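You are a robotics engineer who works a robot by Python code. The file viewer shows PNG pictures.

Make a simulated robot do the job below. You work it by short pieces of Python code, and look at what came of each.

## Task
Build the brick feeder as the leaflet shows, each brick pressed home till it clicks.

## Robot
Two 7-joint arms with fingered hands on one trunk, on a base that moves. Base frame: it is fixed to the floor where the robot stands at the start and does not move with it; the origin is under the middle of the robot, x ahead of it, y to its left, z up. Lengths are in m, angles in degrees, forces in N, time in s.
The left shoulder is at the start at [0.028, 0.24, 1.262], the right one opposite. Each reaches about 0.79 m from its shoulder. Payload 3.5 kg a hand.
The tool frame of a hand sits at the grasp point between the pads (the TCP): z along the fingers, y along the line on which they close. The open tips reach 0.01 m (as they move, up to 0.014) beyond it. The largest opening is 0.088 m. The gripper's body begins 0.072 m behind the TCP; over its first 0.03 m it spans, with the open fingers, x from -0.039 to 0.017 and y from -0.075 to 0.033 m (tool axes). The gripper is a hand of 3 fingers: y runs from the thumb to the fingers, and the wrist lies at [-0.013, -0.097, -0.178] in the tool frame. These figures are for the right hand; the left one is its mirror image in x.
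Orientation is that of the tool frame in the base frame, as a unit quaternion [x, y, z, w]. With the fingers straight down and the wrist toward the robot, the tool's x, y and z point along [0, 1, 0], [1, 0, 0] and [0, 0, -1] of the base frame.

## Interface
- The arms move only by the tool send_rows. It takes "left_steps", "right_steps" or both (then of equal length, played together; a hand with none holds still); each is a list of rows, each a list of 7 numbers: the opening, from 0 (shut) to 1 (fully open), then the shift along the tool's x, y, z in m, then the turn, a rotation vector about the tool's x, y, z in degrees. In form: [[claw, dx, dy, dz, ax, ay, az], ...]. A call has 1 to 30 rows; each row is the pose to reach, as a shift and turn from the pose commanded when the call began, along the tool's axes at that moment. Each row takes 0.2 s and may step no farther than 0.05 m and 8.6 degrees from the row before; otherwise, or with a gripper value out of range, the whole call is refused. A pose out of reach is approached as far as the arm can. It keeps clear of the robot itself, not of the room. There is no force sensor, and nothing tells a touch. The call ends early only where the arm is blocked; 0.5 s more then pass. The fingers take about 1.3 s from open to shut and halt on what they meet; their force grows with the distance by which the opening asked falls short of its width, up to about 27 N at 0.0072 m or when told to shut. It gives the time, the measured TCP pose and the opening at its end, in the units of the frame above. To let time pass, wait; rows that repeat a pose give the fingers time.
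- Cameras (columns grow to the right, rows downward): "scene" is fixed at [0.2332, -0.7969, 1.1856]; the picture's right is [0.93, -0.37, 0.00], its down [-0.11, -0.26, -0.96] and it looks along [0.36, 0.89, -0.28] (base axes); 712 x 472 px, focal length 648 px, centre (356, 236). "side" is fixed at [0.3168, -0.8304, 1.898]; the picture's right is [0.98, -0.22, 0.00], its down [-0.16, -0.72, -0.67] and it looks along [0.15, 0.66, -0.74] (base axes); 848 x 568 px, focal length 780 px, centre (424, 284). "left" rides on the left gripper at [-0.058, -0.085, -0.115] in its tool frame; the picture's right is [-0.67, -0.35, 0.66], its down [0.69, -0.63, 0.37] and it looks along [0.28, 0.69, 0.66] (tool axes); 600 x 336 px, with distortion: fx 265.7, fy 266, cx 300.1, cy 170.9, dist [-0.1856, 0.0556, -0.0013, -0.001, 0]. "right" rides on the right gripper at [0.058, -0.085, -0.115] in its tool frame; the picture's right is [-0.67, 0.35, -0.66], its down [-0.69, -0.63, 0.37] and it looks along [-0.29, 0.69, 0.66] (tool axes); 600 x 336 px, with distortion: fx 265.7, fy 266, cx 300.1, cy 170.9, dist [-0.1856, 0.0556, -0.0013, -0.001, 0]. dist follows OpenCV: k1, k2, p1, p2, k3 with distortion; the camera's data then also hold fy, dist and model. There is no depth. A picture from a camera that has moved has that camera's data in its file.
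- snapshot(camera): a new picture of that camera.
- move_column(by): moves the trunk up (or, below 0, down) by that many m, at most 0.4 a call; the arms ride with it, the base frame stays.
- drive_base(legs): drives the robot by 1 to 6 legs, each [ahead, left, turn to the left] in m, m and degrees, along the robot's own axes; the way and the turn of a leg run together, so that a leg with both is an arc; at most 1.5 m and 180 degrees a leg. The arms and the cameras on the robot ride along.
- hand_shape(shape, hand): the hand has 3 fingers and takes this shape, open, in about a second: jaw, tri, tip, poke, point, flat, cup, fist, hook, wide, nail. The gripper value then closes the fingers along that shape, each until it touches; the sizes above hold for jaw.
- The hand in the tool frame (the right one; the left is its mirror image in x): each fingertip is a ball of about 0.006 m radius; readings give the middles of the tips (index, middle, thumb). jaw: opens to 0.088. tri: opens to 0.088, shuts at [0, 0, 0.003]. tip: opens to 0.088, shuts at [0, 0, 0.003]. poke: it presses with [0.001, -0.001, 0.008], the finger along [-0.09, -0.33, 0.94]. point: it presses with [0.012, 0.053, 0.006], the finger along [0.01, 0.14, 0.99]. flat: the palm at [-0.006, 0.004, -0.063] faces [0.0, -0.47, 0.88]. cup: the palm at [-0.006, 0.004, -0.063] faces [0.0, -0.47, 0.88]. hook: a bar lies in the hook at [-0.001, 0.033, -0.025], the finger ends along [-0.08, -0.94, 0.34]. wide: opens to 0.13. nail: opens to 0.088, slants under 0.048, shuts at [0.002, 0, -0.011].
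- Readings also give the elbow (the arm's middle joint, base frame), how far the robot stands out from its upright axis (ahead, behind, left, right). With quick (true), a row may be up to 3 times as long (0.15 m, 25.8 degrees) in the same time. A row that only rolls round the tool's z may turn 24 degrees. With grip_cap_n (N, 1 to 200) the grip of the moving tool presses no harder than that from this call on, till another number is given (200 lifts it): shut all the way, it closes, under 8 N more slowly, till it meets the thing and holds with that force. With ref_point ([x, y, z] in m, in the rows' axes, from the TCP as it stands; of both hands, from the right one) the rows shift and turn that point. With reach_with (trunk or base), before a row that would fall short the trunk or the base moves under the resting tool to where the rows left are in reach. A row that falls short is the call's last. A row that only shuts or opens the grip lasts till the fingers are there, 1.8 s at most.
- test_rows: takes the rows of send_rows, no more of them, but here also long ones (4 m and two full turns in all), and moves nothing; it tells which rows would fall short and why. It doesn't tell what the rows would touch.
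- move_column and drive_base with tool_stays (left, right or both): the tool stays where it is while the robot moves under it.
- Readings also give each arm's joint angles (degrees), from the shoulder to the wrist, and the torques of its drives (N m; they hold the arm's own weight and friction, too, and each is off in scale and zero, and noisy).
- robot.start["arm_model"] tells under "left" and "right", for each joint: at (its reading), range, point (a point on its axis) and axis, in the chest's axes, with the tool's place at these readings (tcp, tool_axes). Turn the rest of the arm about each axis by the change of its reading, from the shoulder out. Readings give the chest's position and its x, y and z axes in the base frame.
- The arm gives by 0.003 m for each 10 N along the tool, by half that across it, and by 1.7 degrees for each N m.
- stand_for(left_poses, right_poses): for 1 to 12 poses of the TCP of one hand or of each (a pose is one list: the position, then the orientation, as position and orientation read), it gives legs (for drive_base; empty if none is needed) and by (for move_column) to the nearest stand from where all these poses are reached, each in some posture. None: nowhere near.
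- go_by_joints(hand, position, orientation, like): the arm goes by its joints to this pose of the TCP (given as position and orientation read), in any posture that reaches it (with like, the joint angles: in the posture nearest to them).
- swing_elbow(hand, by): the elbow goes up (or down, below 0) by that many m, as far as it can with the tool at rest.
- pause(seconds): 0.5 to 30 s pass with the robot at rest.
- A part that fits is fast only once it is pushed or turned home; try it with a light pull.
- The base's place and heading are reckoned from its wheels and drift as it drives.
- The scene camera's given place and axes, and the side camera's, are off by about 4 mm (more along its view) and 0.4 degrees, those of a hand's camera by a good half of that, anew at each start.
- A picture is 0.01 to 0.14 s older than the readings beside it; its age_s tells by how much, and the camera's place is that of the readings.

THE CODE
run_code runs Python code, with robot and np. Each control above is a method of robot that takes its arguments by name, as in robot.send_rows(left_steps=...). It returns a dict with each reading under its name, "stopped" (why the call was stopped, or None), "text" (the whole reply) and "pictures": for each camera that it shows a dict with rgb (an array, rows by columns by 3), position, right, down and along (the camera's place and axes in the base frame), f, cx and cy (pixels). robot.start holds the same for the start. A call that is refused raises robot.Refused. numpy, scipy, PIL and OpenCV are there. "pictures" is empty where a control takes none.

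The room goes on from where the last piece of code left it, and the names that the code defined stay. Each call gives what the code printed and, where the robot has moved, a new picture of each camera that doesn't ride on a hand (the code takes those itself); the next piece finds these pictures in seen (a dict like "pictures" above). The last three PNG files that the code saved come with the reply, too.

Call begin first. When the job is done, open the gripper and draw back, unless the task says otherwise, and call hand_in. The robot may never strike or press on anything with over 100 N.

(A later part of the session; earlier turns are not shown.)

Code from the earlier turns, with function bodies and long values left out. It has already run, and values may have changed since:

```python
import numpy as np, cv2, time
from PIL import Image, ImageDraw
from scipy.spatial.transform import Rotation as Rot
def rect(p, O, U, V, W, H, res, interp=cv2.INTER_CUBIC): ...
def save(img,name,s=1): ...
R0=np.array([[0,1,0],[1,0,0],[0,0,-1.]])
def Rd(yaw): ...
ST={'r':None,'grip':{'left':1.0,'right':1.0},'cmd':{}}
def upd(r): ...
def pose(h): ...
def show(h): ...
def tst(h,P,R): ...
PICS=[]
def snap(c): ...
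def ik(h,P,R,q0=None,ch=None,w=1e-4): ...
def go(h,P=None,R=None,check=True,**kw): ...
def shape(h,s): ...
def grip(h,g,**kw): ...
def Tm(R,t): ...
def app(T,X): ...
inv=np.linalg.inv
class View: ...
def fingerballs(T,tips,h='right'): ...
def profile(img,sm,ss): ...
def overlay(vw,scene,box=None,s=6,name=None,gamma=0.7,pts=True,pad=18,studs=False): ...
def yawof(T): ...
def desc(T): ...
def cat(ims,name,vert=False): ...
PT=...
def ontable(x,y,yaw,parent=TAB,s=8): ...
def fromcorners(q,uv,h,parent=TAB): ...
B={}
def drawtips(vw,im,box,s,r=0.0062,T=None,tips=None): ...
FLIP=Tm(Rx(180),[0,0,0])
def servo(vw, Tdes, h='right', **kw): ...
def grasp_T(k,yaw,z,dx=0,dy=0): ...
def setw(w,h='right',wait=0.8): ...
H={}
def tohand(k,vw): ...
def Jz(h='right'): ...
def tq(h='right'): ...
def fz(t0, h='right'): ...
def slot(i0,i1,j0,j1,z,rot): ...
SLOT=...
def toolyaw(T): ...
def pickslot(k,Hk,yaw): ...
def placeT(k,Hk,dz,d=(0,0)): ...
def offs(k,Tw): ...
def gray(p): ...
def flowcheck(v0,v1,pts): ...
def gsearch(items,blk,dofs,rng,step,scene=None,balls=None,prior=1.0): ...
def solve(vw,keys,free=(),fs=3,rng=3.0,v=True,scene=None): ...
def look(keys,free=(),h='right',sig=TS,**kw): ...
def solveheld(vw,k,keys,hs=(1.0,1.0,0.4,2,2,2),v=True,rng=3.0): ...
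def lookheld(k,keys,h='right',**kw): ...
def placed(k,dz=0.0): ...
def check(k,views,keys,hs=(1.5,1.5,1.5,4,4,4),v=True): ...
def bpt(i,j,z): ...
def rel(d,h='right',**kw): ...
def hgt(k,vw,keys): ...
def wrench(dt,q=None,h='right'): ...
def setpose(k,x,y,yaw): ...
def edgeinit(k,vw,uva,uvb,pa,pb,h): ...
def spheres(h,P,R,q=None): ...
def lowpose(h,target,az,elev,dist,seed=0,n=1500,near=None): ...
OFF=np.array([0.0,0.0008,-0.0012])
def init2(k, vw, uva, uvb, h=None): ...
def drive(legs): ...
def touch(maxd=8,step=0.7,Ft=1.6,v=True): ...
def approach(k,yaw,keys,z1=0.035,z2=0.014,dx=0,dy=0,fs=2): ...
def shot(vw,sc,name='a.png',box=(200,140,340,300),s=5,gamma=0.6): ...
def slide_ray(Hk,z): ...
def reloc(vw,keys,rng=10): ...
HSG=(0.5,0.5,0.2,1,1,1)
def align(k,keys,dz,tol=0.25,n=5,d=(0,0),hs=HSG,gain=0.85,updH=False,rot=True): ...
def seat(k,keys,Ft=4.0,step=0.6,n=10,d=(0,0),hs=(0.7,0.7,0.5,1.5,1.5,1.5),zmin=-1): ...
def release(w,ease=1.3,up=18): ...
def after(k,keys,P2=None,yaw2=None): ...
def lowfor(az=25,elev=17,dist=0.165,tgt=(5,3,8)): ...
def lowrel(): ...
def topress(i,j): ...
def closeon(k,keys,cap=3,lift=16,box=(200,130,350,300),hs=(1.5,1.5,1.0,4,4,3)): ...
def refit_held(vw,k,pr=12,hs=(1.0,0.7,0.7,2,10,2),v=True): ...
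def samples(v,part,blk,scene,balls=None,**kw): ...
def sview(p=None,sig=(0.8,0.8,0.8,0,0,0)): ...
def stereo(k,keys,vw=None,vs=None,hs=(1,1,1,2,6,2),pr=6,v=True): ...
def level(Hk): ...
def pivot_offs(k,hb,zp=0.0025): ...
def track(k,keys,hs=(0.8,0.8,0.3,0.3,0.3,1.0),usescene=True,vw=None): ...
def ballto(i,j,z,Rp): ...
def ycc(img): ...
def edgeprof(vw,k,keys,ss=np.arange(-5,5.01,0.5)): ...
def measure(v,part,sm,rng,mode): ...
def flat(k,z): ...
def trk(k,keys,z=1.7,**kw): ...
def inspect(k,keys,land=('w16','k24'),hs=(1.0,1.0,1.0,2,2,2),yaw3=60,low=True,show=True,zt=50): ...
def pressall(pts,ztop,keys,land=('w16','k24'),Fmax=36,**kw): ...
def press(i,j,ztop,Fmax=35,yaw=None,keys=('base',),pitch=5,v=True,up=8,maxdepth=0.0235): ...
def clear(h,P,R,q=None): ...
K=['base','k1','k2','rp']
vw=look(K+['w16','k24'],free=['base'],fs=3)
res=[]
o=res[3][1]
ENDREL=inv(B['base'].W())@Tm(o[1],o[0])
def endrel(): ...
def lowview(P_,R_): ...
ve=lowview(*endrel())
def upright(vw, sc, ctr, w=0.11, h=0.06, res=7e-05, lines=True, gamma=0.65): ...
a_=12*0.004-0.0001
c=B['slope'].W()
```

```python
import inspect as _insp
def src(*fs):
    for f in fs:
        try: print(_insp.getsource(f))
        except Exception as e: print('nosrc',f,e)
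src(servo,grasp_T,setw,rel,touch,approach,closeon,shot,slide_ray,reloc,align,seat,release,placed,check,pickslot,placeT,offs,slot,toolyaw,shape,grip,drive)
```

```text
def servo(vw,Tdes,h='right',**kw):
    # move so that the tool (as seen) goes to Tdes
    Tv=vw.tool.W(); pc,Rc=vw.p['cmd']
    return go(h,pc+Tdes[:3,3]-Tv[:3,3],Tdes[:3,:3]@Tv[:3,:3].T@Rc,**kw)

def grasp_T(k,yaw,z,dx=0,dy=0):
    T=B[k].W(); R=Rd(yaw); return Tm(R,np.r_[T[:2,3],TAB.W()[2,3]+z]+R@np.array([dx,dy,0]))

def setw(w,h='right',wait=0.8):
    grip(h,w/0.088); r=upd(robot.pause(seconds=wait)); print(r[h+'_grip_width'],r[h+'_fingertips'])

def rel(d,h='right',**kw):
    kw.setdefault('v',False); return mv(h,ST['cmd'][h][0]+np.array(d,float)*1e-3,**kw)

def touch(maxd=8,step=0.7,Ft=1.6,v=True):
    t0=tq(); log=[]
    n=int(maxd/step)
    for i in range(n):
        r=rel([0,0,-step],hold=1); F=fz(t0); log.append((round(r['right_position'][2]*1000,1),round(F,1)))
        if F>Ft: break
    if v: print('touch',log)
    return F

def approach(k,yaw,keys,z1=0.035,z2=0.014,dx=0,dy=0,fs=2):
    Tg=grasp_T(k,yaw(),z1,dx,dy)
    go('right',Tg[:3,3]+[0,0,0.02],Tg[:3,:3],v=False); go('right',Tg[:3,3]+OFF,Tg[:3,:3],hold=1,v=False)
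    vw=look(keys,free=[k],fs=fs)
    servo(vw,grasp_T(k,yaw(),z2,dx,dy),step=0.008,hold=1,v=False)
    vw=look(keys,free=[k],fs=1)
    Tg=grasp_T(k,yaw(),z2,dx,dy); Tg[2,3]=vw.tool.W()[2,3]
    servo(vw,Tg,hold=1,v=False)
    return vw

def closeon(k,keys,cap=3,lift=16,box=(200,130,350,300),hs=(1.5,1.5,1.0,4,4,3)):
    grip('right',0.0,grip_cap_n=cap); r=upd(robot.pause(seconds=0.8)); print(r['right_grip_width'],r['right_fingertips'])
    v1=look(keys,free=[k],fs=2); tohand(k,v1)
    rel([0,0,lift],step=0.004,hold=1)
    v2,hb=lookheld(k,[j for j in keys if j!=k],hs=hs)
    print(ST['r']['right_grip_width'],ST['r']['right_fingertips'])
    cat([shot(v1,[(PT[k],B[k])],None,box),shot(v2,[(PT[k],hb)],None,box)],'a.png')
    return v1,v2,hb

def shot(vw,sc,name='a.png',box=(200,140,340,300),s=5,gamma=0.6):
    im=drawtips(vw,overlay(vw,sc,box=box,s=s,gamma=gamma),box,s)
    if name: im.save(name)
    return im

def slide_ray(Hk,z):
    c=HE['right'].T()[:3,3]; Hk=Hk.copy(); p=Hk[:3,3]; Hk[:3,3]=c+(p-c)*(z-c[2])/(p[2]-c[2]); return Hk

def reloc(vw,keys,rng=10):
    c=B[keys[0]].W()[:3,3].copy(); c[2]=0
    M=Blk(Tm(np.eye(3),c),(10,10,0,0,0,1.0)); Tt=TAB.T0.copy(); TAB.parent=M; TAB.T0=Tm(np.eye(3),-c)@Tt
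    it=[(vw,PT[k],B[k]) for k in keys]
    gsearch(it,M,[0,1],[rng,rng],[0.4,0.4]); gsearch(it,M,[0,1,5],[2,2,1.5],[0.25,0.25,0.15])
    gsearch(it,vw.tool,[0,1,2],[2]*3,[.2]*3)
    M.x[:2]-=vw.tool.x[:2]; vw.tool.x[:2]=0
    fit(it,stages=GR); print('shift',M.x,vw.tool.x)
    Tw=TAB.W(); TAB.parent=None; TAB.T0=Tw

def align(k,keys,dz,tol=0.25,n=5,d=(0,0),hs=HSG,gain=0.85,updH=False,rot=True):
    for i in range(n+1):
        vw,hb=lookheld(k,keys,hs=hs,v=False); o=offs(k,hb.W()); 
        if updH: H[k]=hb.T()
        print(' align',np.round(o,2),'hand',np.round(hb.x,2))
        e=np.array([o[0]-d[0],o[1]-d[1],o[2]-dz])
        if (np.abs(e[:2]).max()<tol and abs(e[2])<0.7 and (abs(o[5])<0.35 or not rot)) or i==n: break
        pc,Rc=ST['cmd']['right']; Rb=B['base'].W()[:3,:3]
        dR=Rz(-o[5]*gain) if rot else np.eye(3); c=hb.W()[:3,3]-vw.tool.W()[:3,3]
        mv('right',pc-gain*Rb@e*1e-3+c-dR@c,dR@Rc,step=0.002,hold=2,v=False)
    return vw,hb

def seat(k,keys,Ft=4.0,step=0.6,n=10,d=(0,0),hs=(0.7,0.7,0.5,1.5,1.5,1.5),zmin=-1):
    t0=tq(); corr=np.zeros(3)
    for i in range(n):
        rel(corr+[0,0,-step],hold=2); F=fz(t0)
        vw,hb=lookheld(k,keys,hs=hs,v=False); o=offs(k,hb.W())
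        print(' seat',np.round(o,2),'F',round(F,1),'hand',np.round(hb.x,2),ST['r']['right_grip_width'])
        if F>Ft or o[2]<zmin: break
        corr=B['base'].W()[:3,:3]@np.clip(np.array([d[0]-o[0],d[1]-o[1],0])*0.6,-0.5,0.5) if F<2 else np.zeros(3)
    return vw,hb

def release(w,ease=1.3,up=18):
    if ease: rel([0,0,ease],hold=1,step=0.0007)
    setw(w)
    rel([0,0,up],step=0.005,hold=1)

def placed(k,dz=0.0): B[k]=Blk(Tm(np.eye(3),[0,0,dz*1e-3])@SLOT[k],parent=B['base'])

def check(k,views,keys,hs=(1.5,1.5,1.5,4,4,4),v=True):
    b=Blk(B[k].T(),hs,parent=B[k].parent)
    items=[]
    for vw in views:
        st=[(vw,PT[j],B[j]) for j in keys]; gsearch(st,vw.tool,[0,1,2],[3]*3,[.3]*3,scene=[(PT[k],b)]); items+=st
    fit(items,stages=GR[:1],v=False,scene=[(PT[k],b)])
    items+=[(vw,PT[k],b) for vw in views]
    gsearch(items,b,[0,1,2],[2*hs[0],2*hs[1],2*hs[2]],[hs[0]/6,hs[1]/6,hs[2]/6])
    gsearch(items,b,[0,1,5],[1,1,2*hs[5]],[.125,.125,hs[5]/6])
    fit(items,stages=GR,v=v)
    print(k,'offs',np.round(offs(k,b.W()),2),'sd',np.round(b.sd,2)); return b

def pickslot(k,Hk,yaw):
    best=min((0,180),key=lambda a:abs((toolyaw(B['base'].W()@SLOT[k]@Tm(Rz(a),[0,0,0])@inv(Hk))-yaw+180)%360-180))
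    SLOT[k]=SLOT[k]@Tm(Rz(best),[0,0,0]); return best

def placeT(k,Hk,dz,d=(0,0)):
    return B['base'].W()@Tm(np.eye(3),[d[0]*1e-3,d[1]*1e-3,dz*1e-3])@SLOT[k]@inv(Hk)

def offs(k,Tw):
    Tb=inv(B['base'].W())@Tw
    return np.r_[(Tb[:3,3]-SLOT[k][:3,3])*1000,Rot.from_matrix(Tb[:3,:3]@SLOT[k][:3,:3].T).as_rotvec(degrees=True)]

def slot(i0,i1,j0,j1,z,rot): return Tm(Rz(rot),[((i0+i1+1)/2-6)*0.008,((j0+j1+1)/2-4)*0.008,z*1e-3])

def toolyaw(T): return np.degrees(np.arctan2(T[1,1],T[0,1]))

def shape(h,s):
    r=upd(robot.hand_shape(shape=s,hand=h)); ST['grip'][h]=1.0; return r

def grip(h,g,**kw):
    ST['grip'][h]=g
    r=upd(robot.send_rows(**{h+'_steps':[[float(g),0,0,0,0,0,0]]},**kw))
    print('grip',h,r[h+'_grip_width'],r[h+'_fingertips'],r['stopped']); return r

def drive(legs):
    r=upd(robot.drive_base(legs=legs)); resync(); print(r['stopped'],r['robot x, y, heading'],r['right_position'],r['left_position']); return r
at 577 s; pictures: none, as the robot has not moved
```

```python
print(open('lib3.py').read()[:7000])
for k in SLOT: print(k,desc(SLOT[k]))
print(list(PT), list(B), list(H))
```

```text
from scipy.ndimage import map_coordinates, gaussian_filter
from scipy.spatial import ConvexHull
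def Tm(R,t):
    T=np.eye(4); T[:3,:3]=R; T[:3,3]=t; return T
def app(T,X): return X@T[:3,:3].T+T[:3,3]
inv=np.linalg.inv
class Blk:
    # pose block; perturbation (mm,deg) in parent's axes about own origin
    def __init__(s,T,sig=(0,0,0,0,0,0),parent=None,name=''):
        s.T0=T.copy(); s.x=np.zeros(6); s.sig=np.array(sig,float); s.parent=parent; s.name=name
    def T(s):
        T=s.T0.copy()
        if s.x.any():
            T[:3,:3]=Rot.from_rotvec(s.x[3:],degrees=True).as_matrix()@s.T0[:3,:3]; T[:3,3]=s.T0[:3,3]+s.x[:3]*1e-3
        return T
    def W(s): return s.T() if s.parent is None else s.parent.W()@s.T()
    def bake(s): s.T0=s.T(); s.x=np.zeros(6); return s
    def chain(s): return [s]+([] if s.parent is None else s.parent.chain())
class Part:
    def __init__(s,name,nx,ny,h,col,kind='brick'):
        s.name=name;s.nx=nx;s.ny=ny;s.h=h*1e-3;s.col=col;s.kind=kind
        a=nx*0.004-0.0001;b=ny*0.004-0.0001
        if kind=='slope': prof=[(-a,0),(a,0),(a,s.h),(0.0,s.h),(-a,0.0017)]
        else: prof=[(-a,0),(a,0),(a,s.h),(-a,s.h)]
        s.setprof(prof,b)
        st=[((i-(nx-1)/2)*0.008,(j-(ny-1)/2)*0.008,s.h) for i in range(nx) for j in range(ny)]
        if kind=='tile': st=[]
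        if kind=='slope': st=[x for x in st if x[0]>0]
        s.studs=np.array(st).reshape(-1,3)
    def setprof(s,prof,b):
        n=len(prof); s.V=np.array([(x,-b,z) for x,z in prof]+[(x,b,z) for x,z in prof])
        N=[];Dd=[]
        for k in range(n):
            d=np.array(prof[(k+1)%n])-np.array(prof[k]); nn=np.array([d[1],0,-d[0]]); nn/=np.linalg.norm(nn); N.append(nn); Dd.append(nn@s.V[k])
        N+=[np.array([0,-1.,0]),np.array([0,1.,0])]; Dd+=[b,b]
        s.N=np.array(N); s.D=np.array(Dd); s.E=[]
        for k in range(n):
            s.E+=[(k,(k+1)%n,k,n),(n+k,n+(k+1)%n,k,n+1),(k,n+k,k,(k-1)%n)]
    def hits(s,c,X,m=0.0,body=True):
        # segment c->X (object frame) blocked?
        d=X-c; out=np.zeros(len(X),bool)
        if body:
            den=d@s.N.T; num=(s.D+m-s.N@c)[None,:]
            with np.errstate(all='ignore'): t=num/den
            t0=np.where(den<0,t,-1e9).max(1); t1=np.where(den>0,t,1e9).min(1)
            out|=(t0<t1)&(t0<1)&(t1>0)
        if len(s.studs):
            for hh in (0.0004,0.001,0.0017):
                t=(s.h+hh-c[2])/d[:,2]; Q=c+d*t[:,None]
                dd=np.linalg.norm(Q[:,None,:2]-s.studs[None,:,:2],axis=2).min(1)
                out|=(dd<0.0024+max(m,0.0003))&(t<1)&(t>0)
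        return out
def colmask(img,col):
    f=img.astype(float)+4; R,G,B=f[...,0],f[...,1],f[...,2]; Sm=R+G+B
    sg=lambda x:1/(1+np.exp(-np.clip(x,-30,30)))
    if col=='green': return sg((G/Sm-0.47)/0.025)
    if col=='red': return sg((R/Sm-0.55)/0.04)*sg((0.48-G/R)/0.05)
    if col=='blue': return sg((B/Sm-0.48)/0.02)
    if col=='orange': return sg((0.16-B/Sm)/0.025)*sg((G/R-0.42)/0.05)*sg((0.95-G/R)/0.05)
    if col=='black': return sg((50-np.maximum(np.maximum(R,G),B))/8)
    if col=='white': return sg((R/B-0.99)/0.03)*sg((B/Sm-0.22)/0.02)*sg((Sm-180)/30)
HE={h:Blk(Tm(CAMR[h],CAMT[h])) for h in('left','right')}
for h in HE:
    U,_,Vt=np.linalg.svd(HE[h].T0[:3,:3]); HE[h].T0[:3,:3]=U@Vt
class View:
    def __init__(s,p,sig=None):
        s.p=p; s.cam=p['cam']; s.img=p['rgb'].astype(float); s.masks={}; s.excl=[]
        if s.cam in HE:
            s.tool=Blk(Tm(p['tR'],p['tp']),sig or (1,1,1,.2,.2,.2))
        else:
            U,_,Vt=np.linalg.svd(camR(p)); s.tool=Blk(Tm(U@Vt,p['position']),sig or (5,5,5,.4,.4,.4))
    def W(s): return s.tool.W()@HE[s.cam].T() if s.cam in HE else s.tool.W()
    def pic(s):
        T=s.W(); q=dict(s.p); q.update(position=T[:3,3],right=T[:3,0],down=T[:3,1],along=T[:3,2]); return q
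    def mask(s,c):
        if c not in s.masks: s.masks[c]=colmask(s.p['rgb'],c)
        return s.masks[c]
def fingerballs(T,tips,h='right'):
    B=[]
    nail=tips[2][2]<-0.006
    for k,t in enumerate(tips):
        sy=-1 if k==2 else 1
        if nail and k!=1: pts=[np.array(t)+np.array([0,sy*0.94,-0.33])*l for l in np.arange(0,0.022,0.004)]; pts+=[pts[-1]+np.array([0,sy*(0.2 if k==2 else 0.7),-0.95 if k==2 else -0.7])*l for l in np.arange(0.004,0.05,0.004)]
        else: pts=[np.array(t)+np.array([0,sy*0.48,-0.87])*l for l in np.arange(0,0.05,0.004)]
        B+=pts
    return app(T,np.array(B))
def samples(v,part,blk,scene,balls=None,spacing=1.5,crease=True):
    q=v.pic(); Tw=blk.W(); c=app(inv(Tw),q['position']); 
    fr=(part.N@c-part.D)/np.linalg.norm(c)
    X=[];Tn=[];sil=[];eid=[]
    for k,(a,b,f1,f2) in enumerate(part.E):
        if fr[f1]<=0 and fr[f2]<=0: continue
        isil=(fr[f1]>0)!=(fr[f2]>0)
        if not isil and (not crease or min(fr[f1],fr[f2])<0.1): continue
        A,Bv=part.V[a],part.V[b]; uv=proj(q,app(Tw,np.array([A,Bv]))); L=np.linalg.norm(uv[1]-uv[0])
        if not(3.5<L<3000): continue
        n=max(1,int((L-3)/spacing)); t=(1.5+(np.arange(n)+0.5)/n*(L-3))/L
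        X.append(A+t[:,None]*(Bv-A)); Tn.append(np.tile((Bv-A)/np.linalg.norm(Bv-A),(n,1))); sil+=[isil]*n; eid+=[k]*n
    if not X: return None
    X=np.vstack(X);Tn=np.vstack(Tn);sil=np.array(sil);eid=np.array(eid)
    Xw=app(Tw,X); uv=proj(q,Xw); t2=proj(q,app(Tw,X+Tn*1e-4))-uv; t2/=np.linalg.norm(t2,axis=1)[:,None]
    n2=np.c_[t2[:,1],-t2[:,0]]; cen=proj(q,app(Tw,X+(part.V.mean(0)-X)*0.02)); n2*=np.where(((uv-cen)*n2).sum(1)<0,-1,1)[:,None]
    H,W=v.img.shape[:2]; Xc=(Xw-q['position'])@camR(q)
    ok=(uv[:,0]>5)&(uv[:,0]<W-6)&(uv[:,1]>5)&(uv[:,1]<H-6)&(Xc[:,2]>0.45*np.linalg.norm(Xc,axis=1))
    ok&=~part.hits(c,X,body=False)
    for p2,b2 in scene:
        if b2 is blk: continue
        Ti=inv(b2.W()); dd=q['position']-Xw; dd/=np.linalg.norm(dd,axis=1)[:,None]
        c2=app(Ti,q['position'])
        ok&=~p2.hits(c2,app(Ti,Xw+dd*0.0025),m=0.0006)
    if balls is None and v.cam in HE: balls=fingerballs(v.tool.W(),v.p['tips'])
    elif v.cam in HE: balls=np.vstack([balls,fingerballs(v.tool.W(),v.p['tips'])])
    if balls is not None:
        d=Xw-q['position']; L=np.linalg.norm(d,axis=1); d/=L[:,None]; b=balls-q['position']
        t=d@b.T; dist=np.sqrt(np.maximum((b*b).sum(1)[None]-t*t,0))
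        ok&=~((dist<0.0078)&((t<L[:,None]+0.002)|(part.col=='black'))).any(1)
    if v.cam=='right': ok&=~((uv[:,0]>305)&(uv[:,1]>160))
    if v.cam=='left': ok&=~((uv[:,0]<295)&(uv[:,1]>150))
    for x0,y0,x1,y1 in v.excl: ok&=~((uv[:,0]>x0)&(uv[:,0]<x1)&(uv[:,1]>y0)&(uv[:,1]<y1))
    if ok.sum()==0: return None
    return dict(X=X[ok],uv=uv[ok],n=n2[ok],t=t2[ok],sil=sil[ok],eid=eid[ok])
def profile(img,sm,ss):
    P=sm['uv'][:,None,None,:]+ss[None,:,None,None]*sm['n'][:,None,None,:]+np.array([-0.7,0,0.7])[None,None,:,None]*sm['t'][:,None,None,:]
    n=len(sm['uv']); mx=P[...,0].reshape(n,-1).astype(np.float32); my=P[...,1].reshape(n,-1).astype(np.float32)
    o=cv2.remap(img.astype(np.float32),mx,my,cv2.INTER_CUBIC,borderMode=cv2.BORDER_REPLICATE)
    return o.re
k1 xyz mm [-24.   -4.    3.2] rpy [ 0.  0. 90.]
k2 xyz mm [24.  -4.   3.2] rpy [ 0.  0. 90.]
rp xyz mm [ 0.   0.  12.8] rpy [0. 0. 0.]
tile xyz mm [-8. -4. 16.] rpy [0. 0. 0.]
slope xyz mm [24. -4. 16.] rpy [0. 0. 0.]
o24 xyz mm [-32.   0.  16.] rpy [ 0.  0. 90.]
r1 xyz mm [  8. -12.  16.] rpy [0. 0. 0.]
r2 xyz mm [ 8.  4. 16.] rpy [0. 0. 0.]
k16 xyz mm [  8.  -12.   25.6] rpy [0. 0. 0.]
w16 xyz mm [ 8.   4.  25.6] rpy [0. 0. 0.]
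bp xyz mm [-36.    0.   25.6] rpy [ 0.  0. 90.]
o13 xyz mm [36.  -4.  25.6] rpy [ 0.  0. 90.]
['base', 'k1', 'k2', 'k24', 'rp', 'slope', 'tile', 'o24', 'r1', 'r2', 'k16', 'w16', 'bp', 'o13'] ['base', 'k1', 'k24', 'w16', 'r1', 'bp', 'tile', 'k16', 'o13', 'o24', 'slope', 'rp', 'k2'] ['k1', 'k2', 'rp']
at 577 s; pictures: none, as the robot has not moved
```

View /workdir/runs/start0/leaf.png

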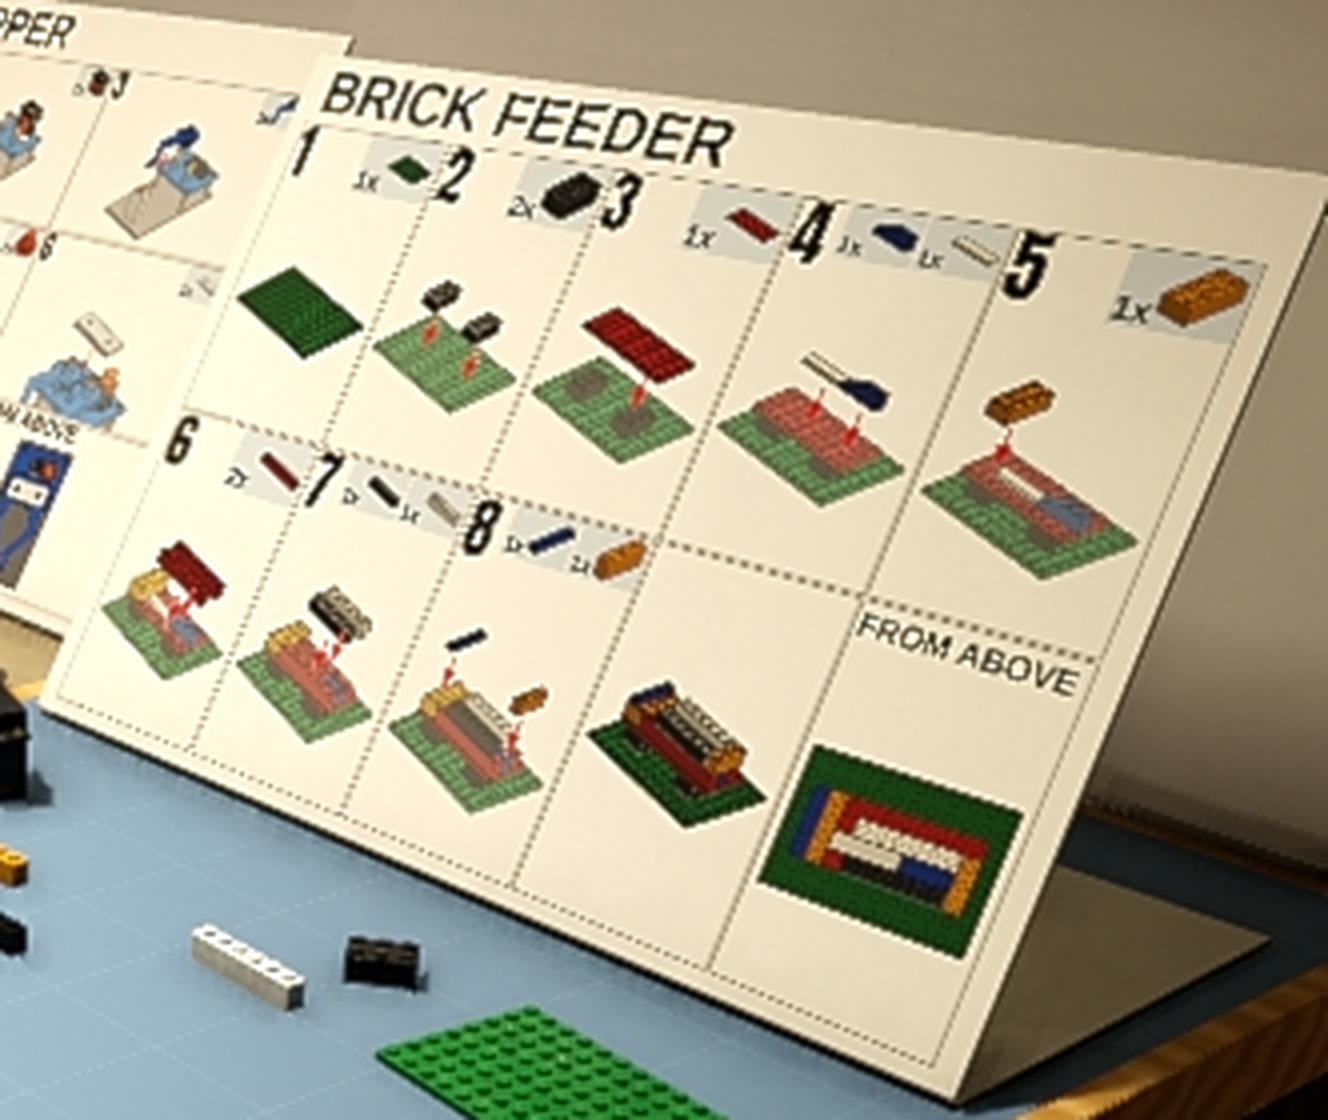

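```python
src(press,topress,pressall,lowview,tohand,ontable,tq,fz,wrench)
print(OFF,HSG,K)
ps=snap('side'); pc=snap('scene'); pr=snap('right')
save(ps['rgb'],'a.png',1.6); save(pc['rgb'],'b.png',1.8); save(pr['rgb'],'c.png',2)
```

```text
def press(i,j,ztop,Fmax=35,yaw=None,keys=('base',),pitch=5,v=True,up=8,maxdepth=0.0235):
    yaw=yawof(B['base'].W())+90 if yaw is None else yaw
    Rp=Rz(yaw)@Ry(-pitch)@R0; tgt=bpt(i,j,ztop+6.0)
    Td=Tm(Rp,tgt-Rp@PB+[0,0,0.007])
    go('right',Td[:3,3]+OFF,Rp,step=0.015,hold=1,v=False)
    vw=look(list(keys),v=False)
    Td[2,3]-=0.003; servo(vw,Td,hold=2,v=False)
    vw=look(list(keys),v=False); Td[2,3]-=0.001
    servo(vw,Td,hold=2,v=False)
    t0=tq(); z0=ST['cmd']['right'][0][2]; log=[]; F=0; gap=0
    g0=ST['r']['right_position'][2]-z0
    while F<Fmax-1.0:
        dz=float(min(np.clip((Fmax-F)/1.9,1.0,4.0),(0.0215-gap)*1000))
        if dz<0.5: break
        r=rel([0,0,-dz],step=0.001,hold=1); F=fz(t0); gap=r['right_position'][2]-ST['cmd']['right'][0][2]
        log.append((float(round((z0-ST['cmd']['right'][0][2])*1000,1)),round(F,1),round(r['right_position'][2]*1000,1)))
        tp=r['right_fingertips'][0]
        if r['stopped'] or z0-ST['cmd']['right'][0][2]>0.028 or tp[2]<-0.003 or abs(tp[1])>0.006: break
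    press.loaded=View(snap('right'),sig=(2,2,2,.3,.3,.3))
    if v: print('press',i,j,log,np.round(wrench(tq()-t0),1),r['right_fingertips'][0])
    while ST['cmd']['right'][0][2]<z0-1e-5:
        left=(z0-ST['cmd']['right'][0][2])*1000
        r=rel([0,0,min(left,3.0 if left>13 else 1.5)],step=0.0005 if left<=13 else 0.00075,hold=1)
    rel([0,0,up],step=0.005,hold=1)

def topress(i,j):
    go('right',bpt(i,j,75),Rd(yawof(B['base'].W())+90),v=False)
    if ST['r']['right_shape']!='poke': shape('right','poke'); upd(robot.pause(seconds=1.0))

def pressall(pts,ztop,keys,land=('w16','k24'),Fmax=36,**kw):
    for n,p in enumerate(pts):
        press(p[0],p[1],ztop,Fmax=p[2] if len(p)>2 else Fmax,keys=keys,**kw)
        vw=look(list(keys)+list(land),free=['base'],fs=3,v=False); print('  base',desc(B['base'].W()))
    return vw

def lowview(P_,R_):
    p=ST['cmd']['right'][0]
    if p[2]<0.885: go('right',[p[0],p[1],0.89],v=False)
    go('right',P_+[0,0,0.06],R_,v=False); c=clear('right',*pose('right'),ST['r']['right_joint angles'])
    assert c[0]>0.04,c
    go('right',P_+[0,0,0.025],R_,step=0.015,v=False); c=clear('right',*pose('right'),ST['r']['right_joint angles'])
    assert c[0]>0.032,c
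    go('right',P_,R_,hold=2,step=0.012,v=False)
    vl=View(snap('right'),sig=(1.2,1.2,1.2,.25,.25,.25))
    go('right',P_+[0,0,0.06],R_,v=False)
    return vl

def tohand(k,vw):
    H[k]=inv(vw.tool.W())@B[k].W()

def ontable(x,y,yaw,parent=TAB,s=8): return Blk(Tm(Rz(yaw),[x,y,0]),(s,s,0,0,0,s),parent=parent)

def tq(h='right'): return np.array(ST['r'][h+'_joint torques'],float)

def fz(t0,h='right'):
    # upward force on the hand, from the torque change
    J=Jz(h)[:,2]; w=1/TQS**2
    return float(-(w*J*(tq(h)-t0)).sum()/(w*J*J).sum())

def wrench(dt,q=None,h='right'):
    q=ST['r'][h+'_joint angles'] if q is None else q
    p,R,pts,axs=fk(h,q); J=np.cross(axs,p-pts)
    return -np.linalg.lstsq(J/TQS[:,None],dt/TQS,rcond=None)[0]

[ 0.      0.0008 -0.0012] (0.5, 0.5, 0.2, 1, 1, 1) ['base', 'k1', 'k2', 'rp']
at 577 s; pictures: a.png, b.png, c.png
```

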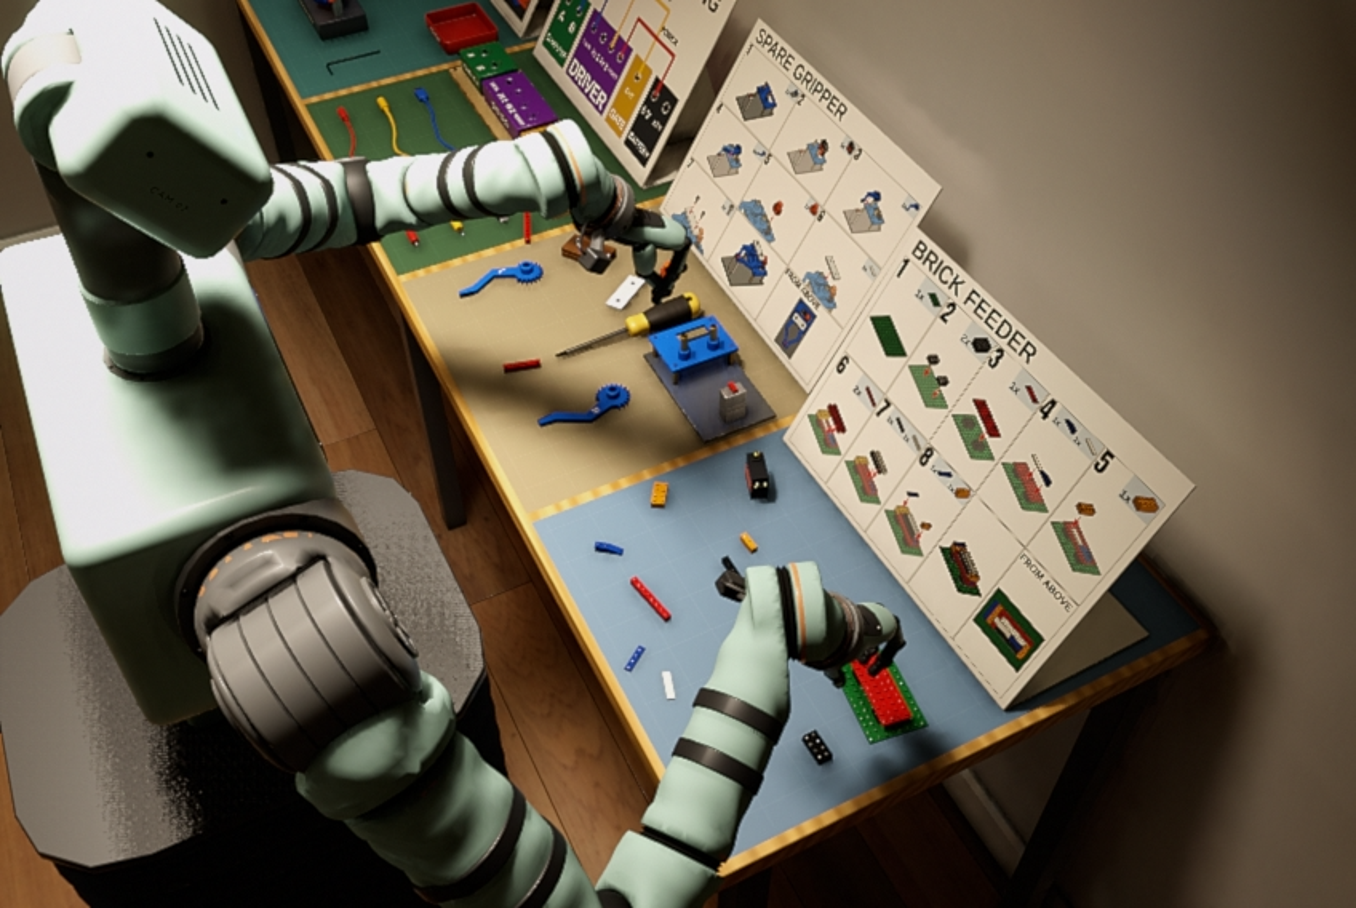

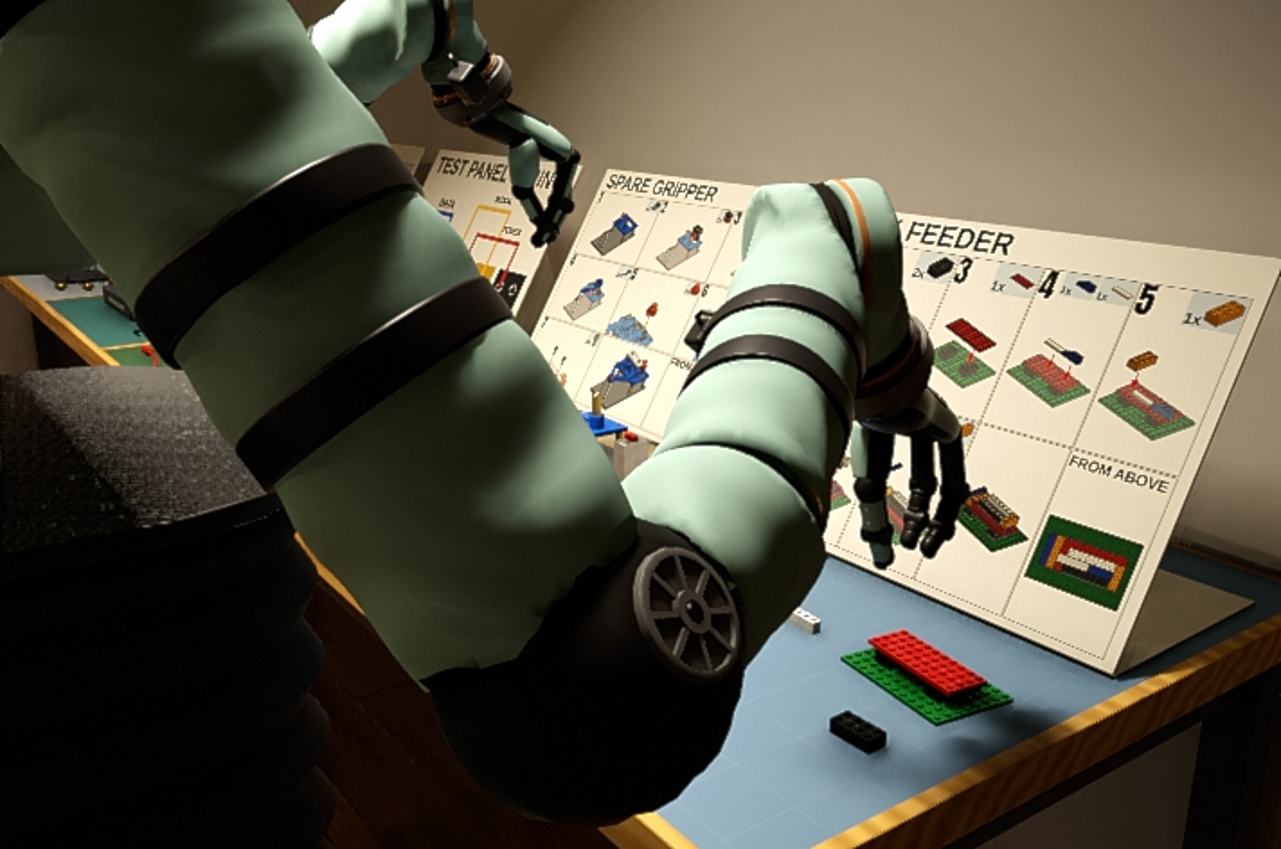

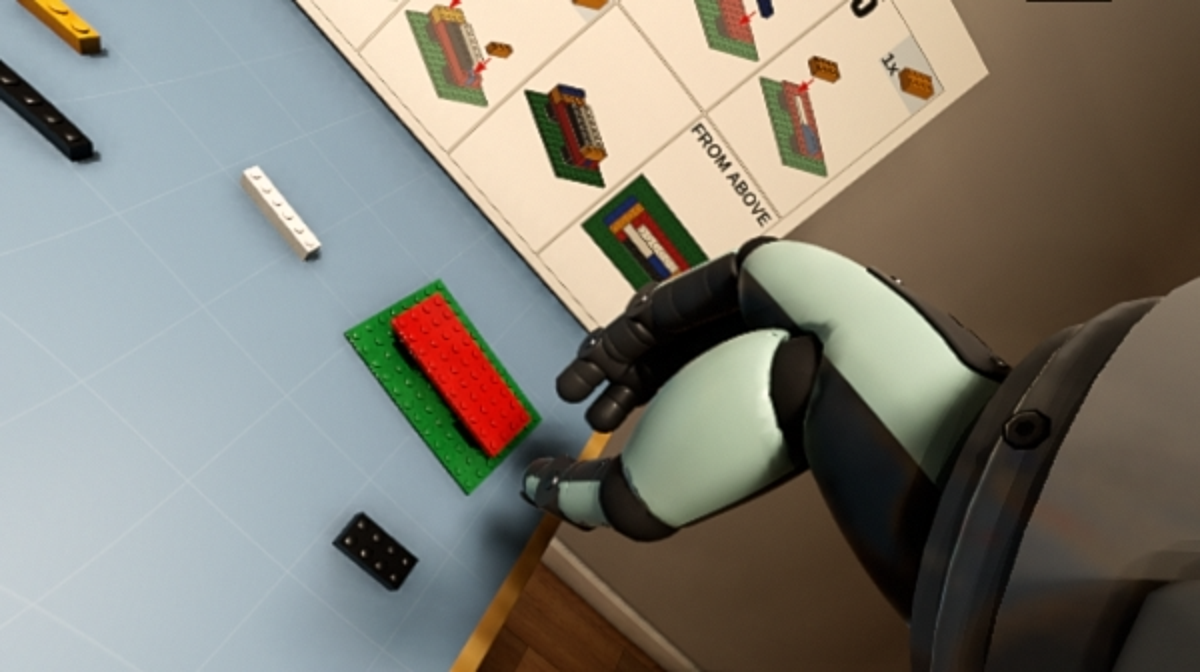

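```python
print(ST['r']['right_shape'],ST['r']['right_grip_width'],ST['r']['right_fingertips'])
yw=lambda:yawof(B['slope'].W())-90
Tg=grasp_T('slope',yw(),0.09,0.006,0)
go('right',[0.53,-0.15,0.92],Rd(40),v=False)
go('right',Tg[:3,3],Tg[:3,:3],hold=1)
vw=look(['slope','o24','r1'],free=['slope'],fs=2)
save(vw.p['rgb'],'b.png',2)
overlay(vw,[(PT['slope'],B['slope'])],s=10,name='a.png')
```

```text
tri 0.019 [[0.0072, 0.0159, 0.0031], [-0.0082, 0.0163, 0.0029], [0.0002, -0.0168, 0.0024]]
right pos [0.4226 0.0229 0.883 ] err mm [-0.6 -0.8 -6.3] rot err [-0.42 -0.39 -0.08] w 0.019 q [32.3, 10.3, -56.0, 102.5, 44.2, -85.4, 43.3] stopped None
ri254/slope n=65 mad=0.12 mean=-0.00; ri254/r1 n=28 mad=0.13 mean=-0.02
tool xyz mm [421.43  22.16 882.28] rpy [-179.69    0.43  158.26] corr [-1.17 -0.74 -0.72 -0.02  0.1  -0.06]
slope world xyz mm [428.76  21.42 799.32] rpy [  0.     0.   158.19] | in tool xyz mm [-6.46  2.47 83.  ] rpy [-0.31  0.43  0.07]
at 581 s; pictures: scene, side, b.png, a.png
```

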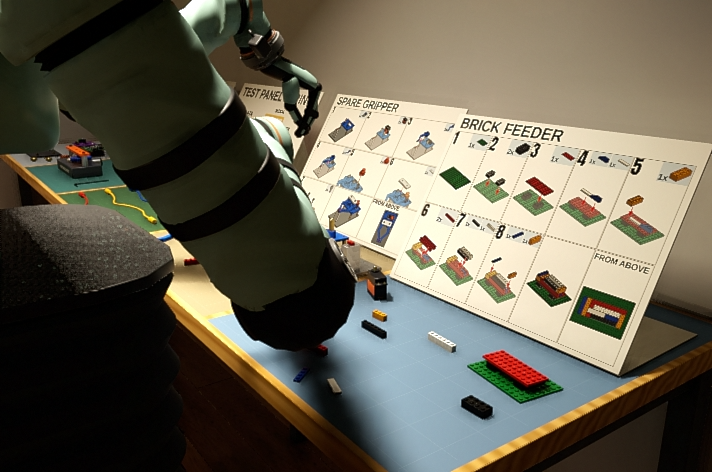

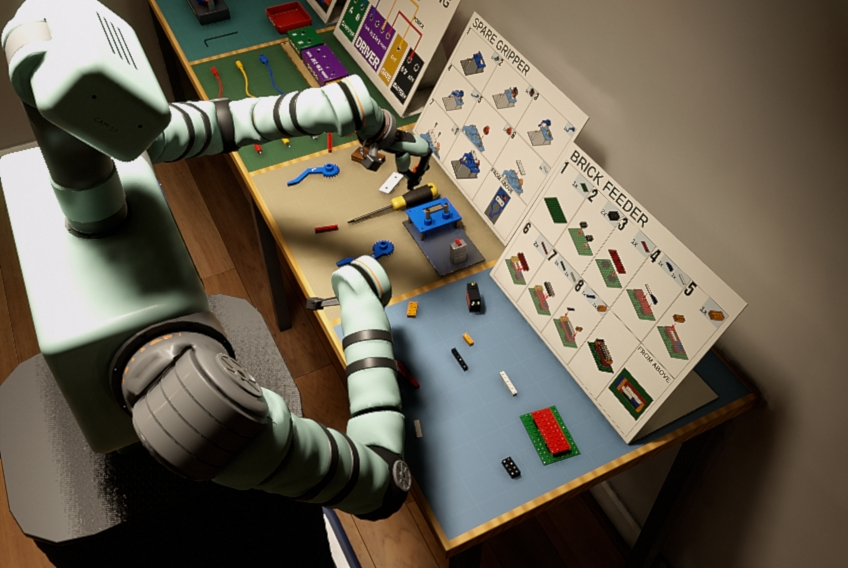

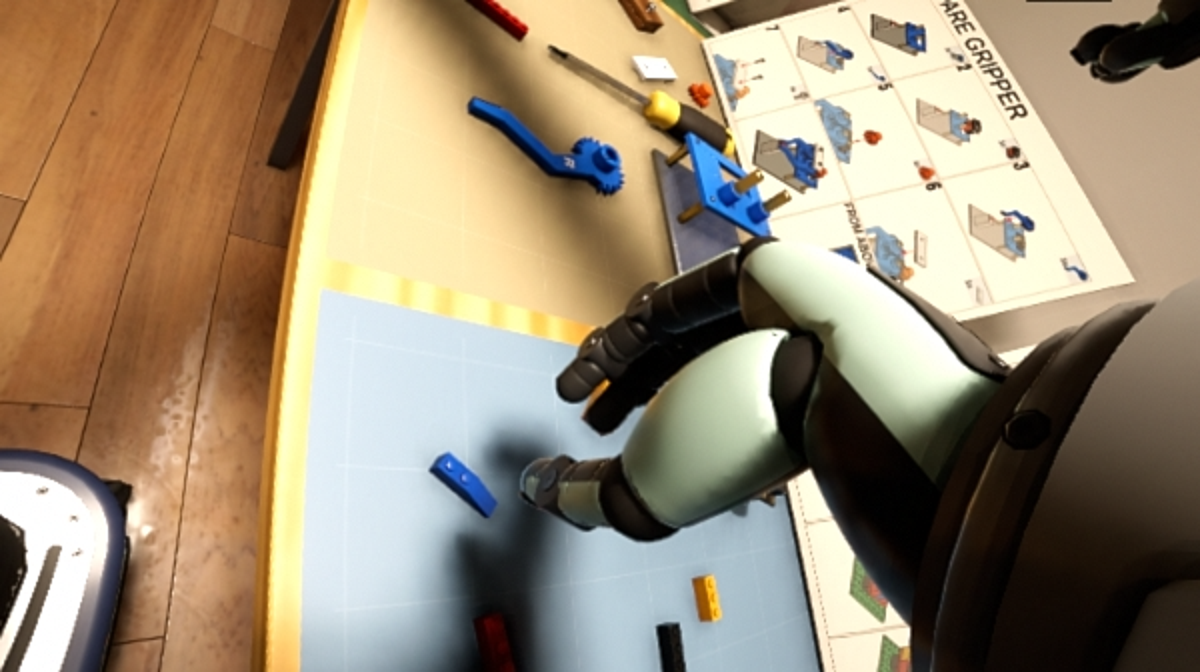

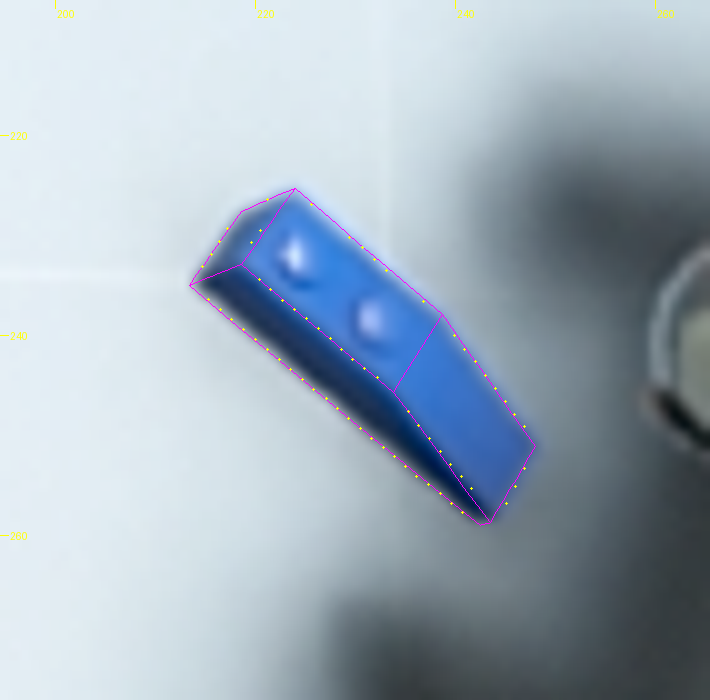

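```python
r=upd(robot.pause(seconds=0.5)); show('right'); print(r['chest position'], ST['cmd']['right'][0])
Tg=grasp_T('slope',yw(),0.055,0.006,0)
go('right',Tg[:3,3],Tg[:3,:3],hold=1); print(ST['r']['chest position'])
```

```text
right pos [0.4225 0.0229 0.883 ] err mm [-0.7 -0.8 -6.3] rot err [-0.45 -0.5  -0.08] w 0.019 q [32.2, 10.3, -56.0, 102.6, 44.2, -85.4, 43.3] stopped None
[0.0937, -0.1632, 1.2576] [0.4232 0.0237 0.8893]
right pos [0.4213 0.0234 0.8476] err mm [-1.9 -0.2 -6.7] rot err [-0.54 -0.36 -0.33] w 0.019 q [30.5, 10.2, -58.1, 97.5, 39.6, -78.1, 40.7] stopped None
[0.0937, -0.1632, 1.2576]
at 582 s; pictures: scene, side
```

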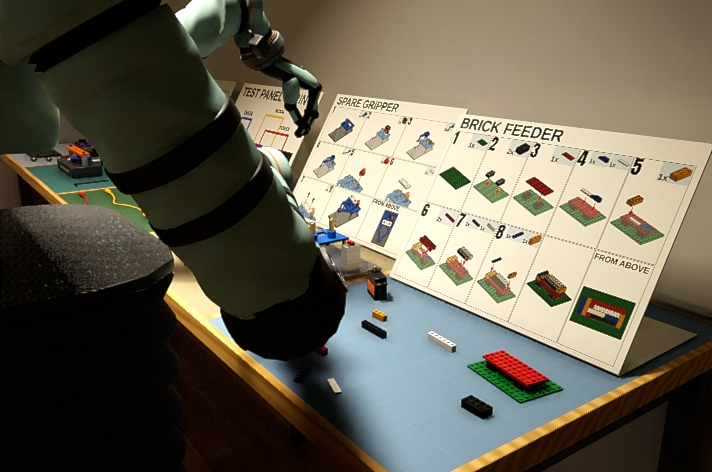

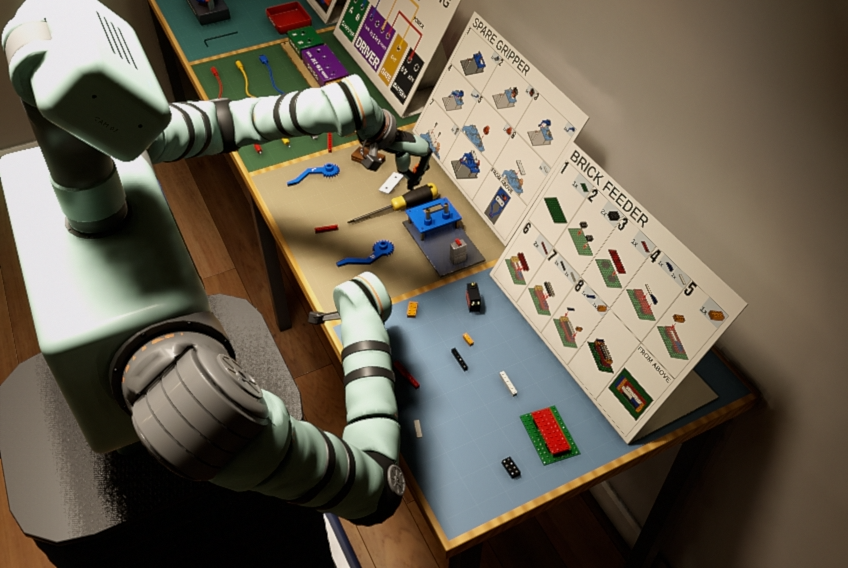

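```python
for p in PICS[-40:]:
    if p['cam']=='right': print(p['id'],np.round(p['tp'],4),np.round((p['tp']-p['cmd'][0])*1000,1),np.round(Rot.from_matrix(p['tR']@p['cmd'][1].T).as_rotvec(degrees=True),2))
print(ST['r']['text'])
```

```text
216 [ 0.6722 -0.2001  0.8181] [-1.4 -2.   2.1] [ 0.37 -0.38 -0.19]
218 [ 0.6738 -0.1987  0.8184] [-0.2 -0.7  2.4] [ 0.37 -0.38 -0.19]
220 [ 0.6906 -0.2535  0.8634] [-1.6  0.3  2.1] [-0.09  0.07  0.01]
221 [ 0.7098 -0.2462  0.8632] [-0.4 -1.2  1.9] [ 0.   -0.   -0.33]
222 [ 0.7017 -0.301   0.8346] [ 0.6 -0.8  1.9] [-0.21 -0.05 -0.34]
223 [ 0.6915 -0.192   0.8324] [ 1.1 -1.9  1.7] [ 0.26 -0.02 -0.12]
224 [ 0.69   -0.1905  0.8305] [-1.  -1.6  2.6] [ 0.52 -0.05 -0.15]
225 [ 0.6905 -0.191   0.8254] [-1.5 -1.7 10.8] [ 0.4  -0.08  0.09]
226 [ 0.6918 -0.1907  0.8366] [-0.2 -1.4  3. ] [ 0.23  0.23 -0.09]
227 [ 0.6985 -0.2399  0.8323] [-0.7 -1.2  1.6] [ 0.03  0.11 -0.28]
228 [ 0.7009 -0.2389  0.8302] [-0.4 -1.3  3.2] [ 0.07  0.26 -0.46]
229 [ 0.6994 -0.2384  0.8245] [-1.8 -0.7 24.7] [ 0.44 -1.26 -0.09]
230 [ 0.6987 -0.2379  0.8361] [-2.5 -0.2  2.6] [-0.06 -0.08 -0.14]
231 [ 0.6898 -0.1929  0.833 ] [-0.2 -1.6  2.3] [-0.22 -0.24 -0.11]
232 [ 0.6897 -0.1925  0.8313] [-1.5 -2.3  4.7] [-0.12 -0.13 -0.27]
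233 [ 0.694  -0.1876  0.8209] [0. 0. 0.] [0. 0. 0.]
234 [ 0.6924 -0.1884  0.8297] [-1.6 -0.8 -2.7] [-0.38 -0.11 -0.2 ]
235 [ 0.6871 -0.2532  0.86  ] [-1.9 -2.2 -1.3] [-0.39 -0.42 -0.45]
236 [ 0.7073 -0.2455  0.8596] [-0.3 -2.1 -1.7] [-0.19 -0.31 -0.02]
237 [ 0.693  -0.3014  0.8327] [-1.5 -2.6  0. ] [-0.71 -0.33 -0.29]
238 [ 0.696  -0.1898  0.8271] [-0.9 -2.1 -3.6] [-0.69 -0.23 -0.26]
239 [ 0.6993 -0.1882  0.8289] [-0.1 -1.5 -3.1] [-0.54 -0.1  -0.01]
240 [ 0.6973 -0.1864  0.8226] [-1.8 -0.4 14.6] [-0.21 -1.26 -0.23]
241 [ 0.6991 -0.1884  0.8366] [ 0.  -2.4 -2.3] [-0.5  -0.06 -0.32]
242 [ 0.7004 -0.2394  0.8287] [-2.6 -3.6 -2. ] [-0.46 -0.3  -0.2 ]
243 [ 0.7066 -0.2363  0.8285] [-0.2 -2.9 -1.8] [-0.34 -0.49 -0.18]
244 [ 0.7051 -0.2332  0.8221] [-0.5  0.5  4.8] [-0.37 -0.58 -0.41]
245 [ 0.7028 -0.2352  0.8361] [-2.8 -1.5 -1.2] [-0.48 -0.18 -0.17]
246 [ 0.6895 -0.2525  0.8611] [-2.5 -1.2 -0.2] [-0.07 -0.25 -0.05]
247 [ 0.7088 -0.245   0.8596] [-1.6 -1.7 -1.7] [-0.25 -0.65 -0.19]
248 [ 0.6924 -0.2993  0.8301] [-3.6 -0.4 -2.6] [-0.44 -0.42 -0.05]
249 [ 0.6585 -0.2511  0.8578] [-2.4 -0.  -3.5] [-0.14 -0.33  0.03]
250 [ 0.7363 -0.2878  0.8315] [-2.3 -0.9  0.5] [-0.49 -0.32 -0.19]
253 [ 0.6171 -0.2498  0.9172] [-2.9  0.2 -2.8] [-0.39 -0.56 -0.3 ]
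254 [0.4226 0.0229 0.883 ] [-0.6 -0.8 -6.3] [-0.42 -0.39 -0.08]
clock: 582.4
left_position: [0.5147, 0.1498, 1.0491]
left_orientation: [0.608, 0.794, 0.001, 0.0]
left_grip_width: 0.0
left_shape: jaw
left_fingertips: [[-0.004, -0.0068, -0.0009], [0.0084, -0.0013, 0.0009], [0.001, 0.0069, -0.0021]]
left_joint angles: [40.3, 43.8, -28.2, 120.1, 74.8, -118.9, 90.6]
left_joint torques: [7.86, 5.44, 5.45, 2.82, -0.19, 0.1, 0.02]
left_elbow: [0.2146, 0.2978, 1.1037]
right_position: [0.4213, 0.0234, 0.8476]
right_orientation: [0.192, 0.981, -0.004, 0.004]
right_grip_width: 0.019
right_shape: tri
right_fingertips: [[0.0072, 0.0159, 0.0031], [-0.0082, 0.0163, 0.0029], [0.0002, -0.0168, 0.0024]]
right_joint angles: [30.5, 10.2, -58.1, 97.5, 39.6, -78.1, 40.7]
right_joint torques: [7.82, -1.64, 2.79, 4.57, -0.05, 0.3, 0.01]
right_elbow: [0.3581, -0.3546, 0.9972]
right joints allow a turn about the tool's z of: [40.0, -130.0]
trunk travel left (down, up): [-0.333, 0.121]
robot x, y, heading: [0.108, -0.1591, 15.9]
stands out: [0.511, 0.262, 0.489, 0.315]
chest position: [0.0937, -0.1632, 1.2576]
chest axes: [[0.9617, 0.2708, -0.0429], [-0.2711, 0.9626, -0.0008], [0.0411, 0.0124, 0.9991]]
at 582 s; pictures: none, as the robot has not moved
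```

```python
pc,Rc=ST['cmd']['right']
ST['cmd']['right']=(pc+np.array([-0.0013,-0.0005,-0.0065]),Rot.from_rotvec([-0.43,-0.38,-0.17],degrees=True).as_matrix()@Rc)
OFF=np.array([0.0005,0.0005,0.0])
vw=approach('slope',yw,['slope','o24','r1'],z1=0.035,z2=0.016,dx=0.006)
show('right')
vw=look(['slope'],free=[],v=True)
print(desc(inv(vw.tool.W())@B['slope'].W()@FLIP))
shot(vw,[(PT['slope'],B['slope'])],'a.png',box=(200,130,350,300))
```

```text
ri255/slope n=40 mad=0.06 mean=+0.01; ri255/r1 n=1 mad=1.01 mean=-1.01
tool xyz mm [423.43  23.24 835.23] rpy [179.99   0.11 158.44] corr [-0.17 -0.16 -0.07 -0.01  0.01 -0.  ]
slope world xyz mm [430.05  22.64 799.32] rpy [  0.     0.   158.03] | in tool xyz mm [-6.32  1.87 35.93] rpy [0.01 0.11 0.41]
ri256/slope n=43 mad=0.08 mean=+0.04
tool xyz mm [425.25  25.06 815.56] rpy [-179.91    0.13  157.85] corr [ 0.05  0.36  0.36 -0.    0.01 -0.  ]
slope world xyz mm [429.95  21.91 799.32] rpy [  0.    0.  158.1] | in tool xyz mm [-5.5  -1.12 16.26] rpy [-0.09  0.13 -0.25]
right pos [0.4248 0.0246 0.8154] err mm [ 0.9 -0.3  1. ] rot err [-0.19  0.29  0.07] w 0.019 q [29.7, 10.0, -59.4, 91.5, 37.0, -69.7, 37.2] stopped None
ri257/slope n=45 mad=0.11 mean=+0.04
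tool xyz mm [424.13  24.47 815.08] rpy [-179.79   -0.44  158.1 ] corr [-0.67 -0.13 -0.32 -0.    0.01  0.  ]
xyz mm [-6.47 -0.15 15.71] rpy [-0.21 -0.44  0.  ]
at 586 s; pictures: scene, side, a.png
```

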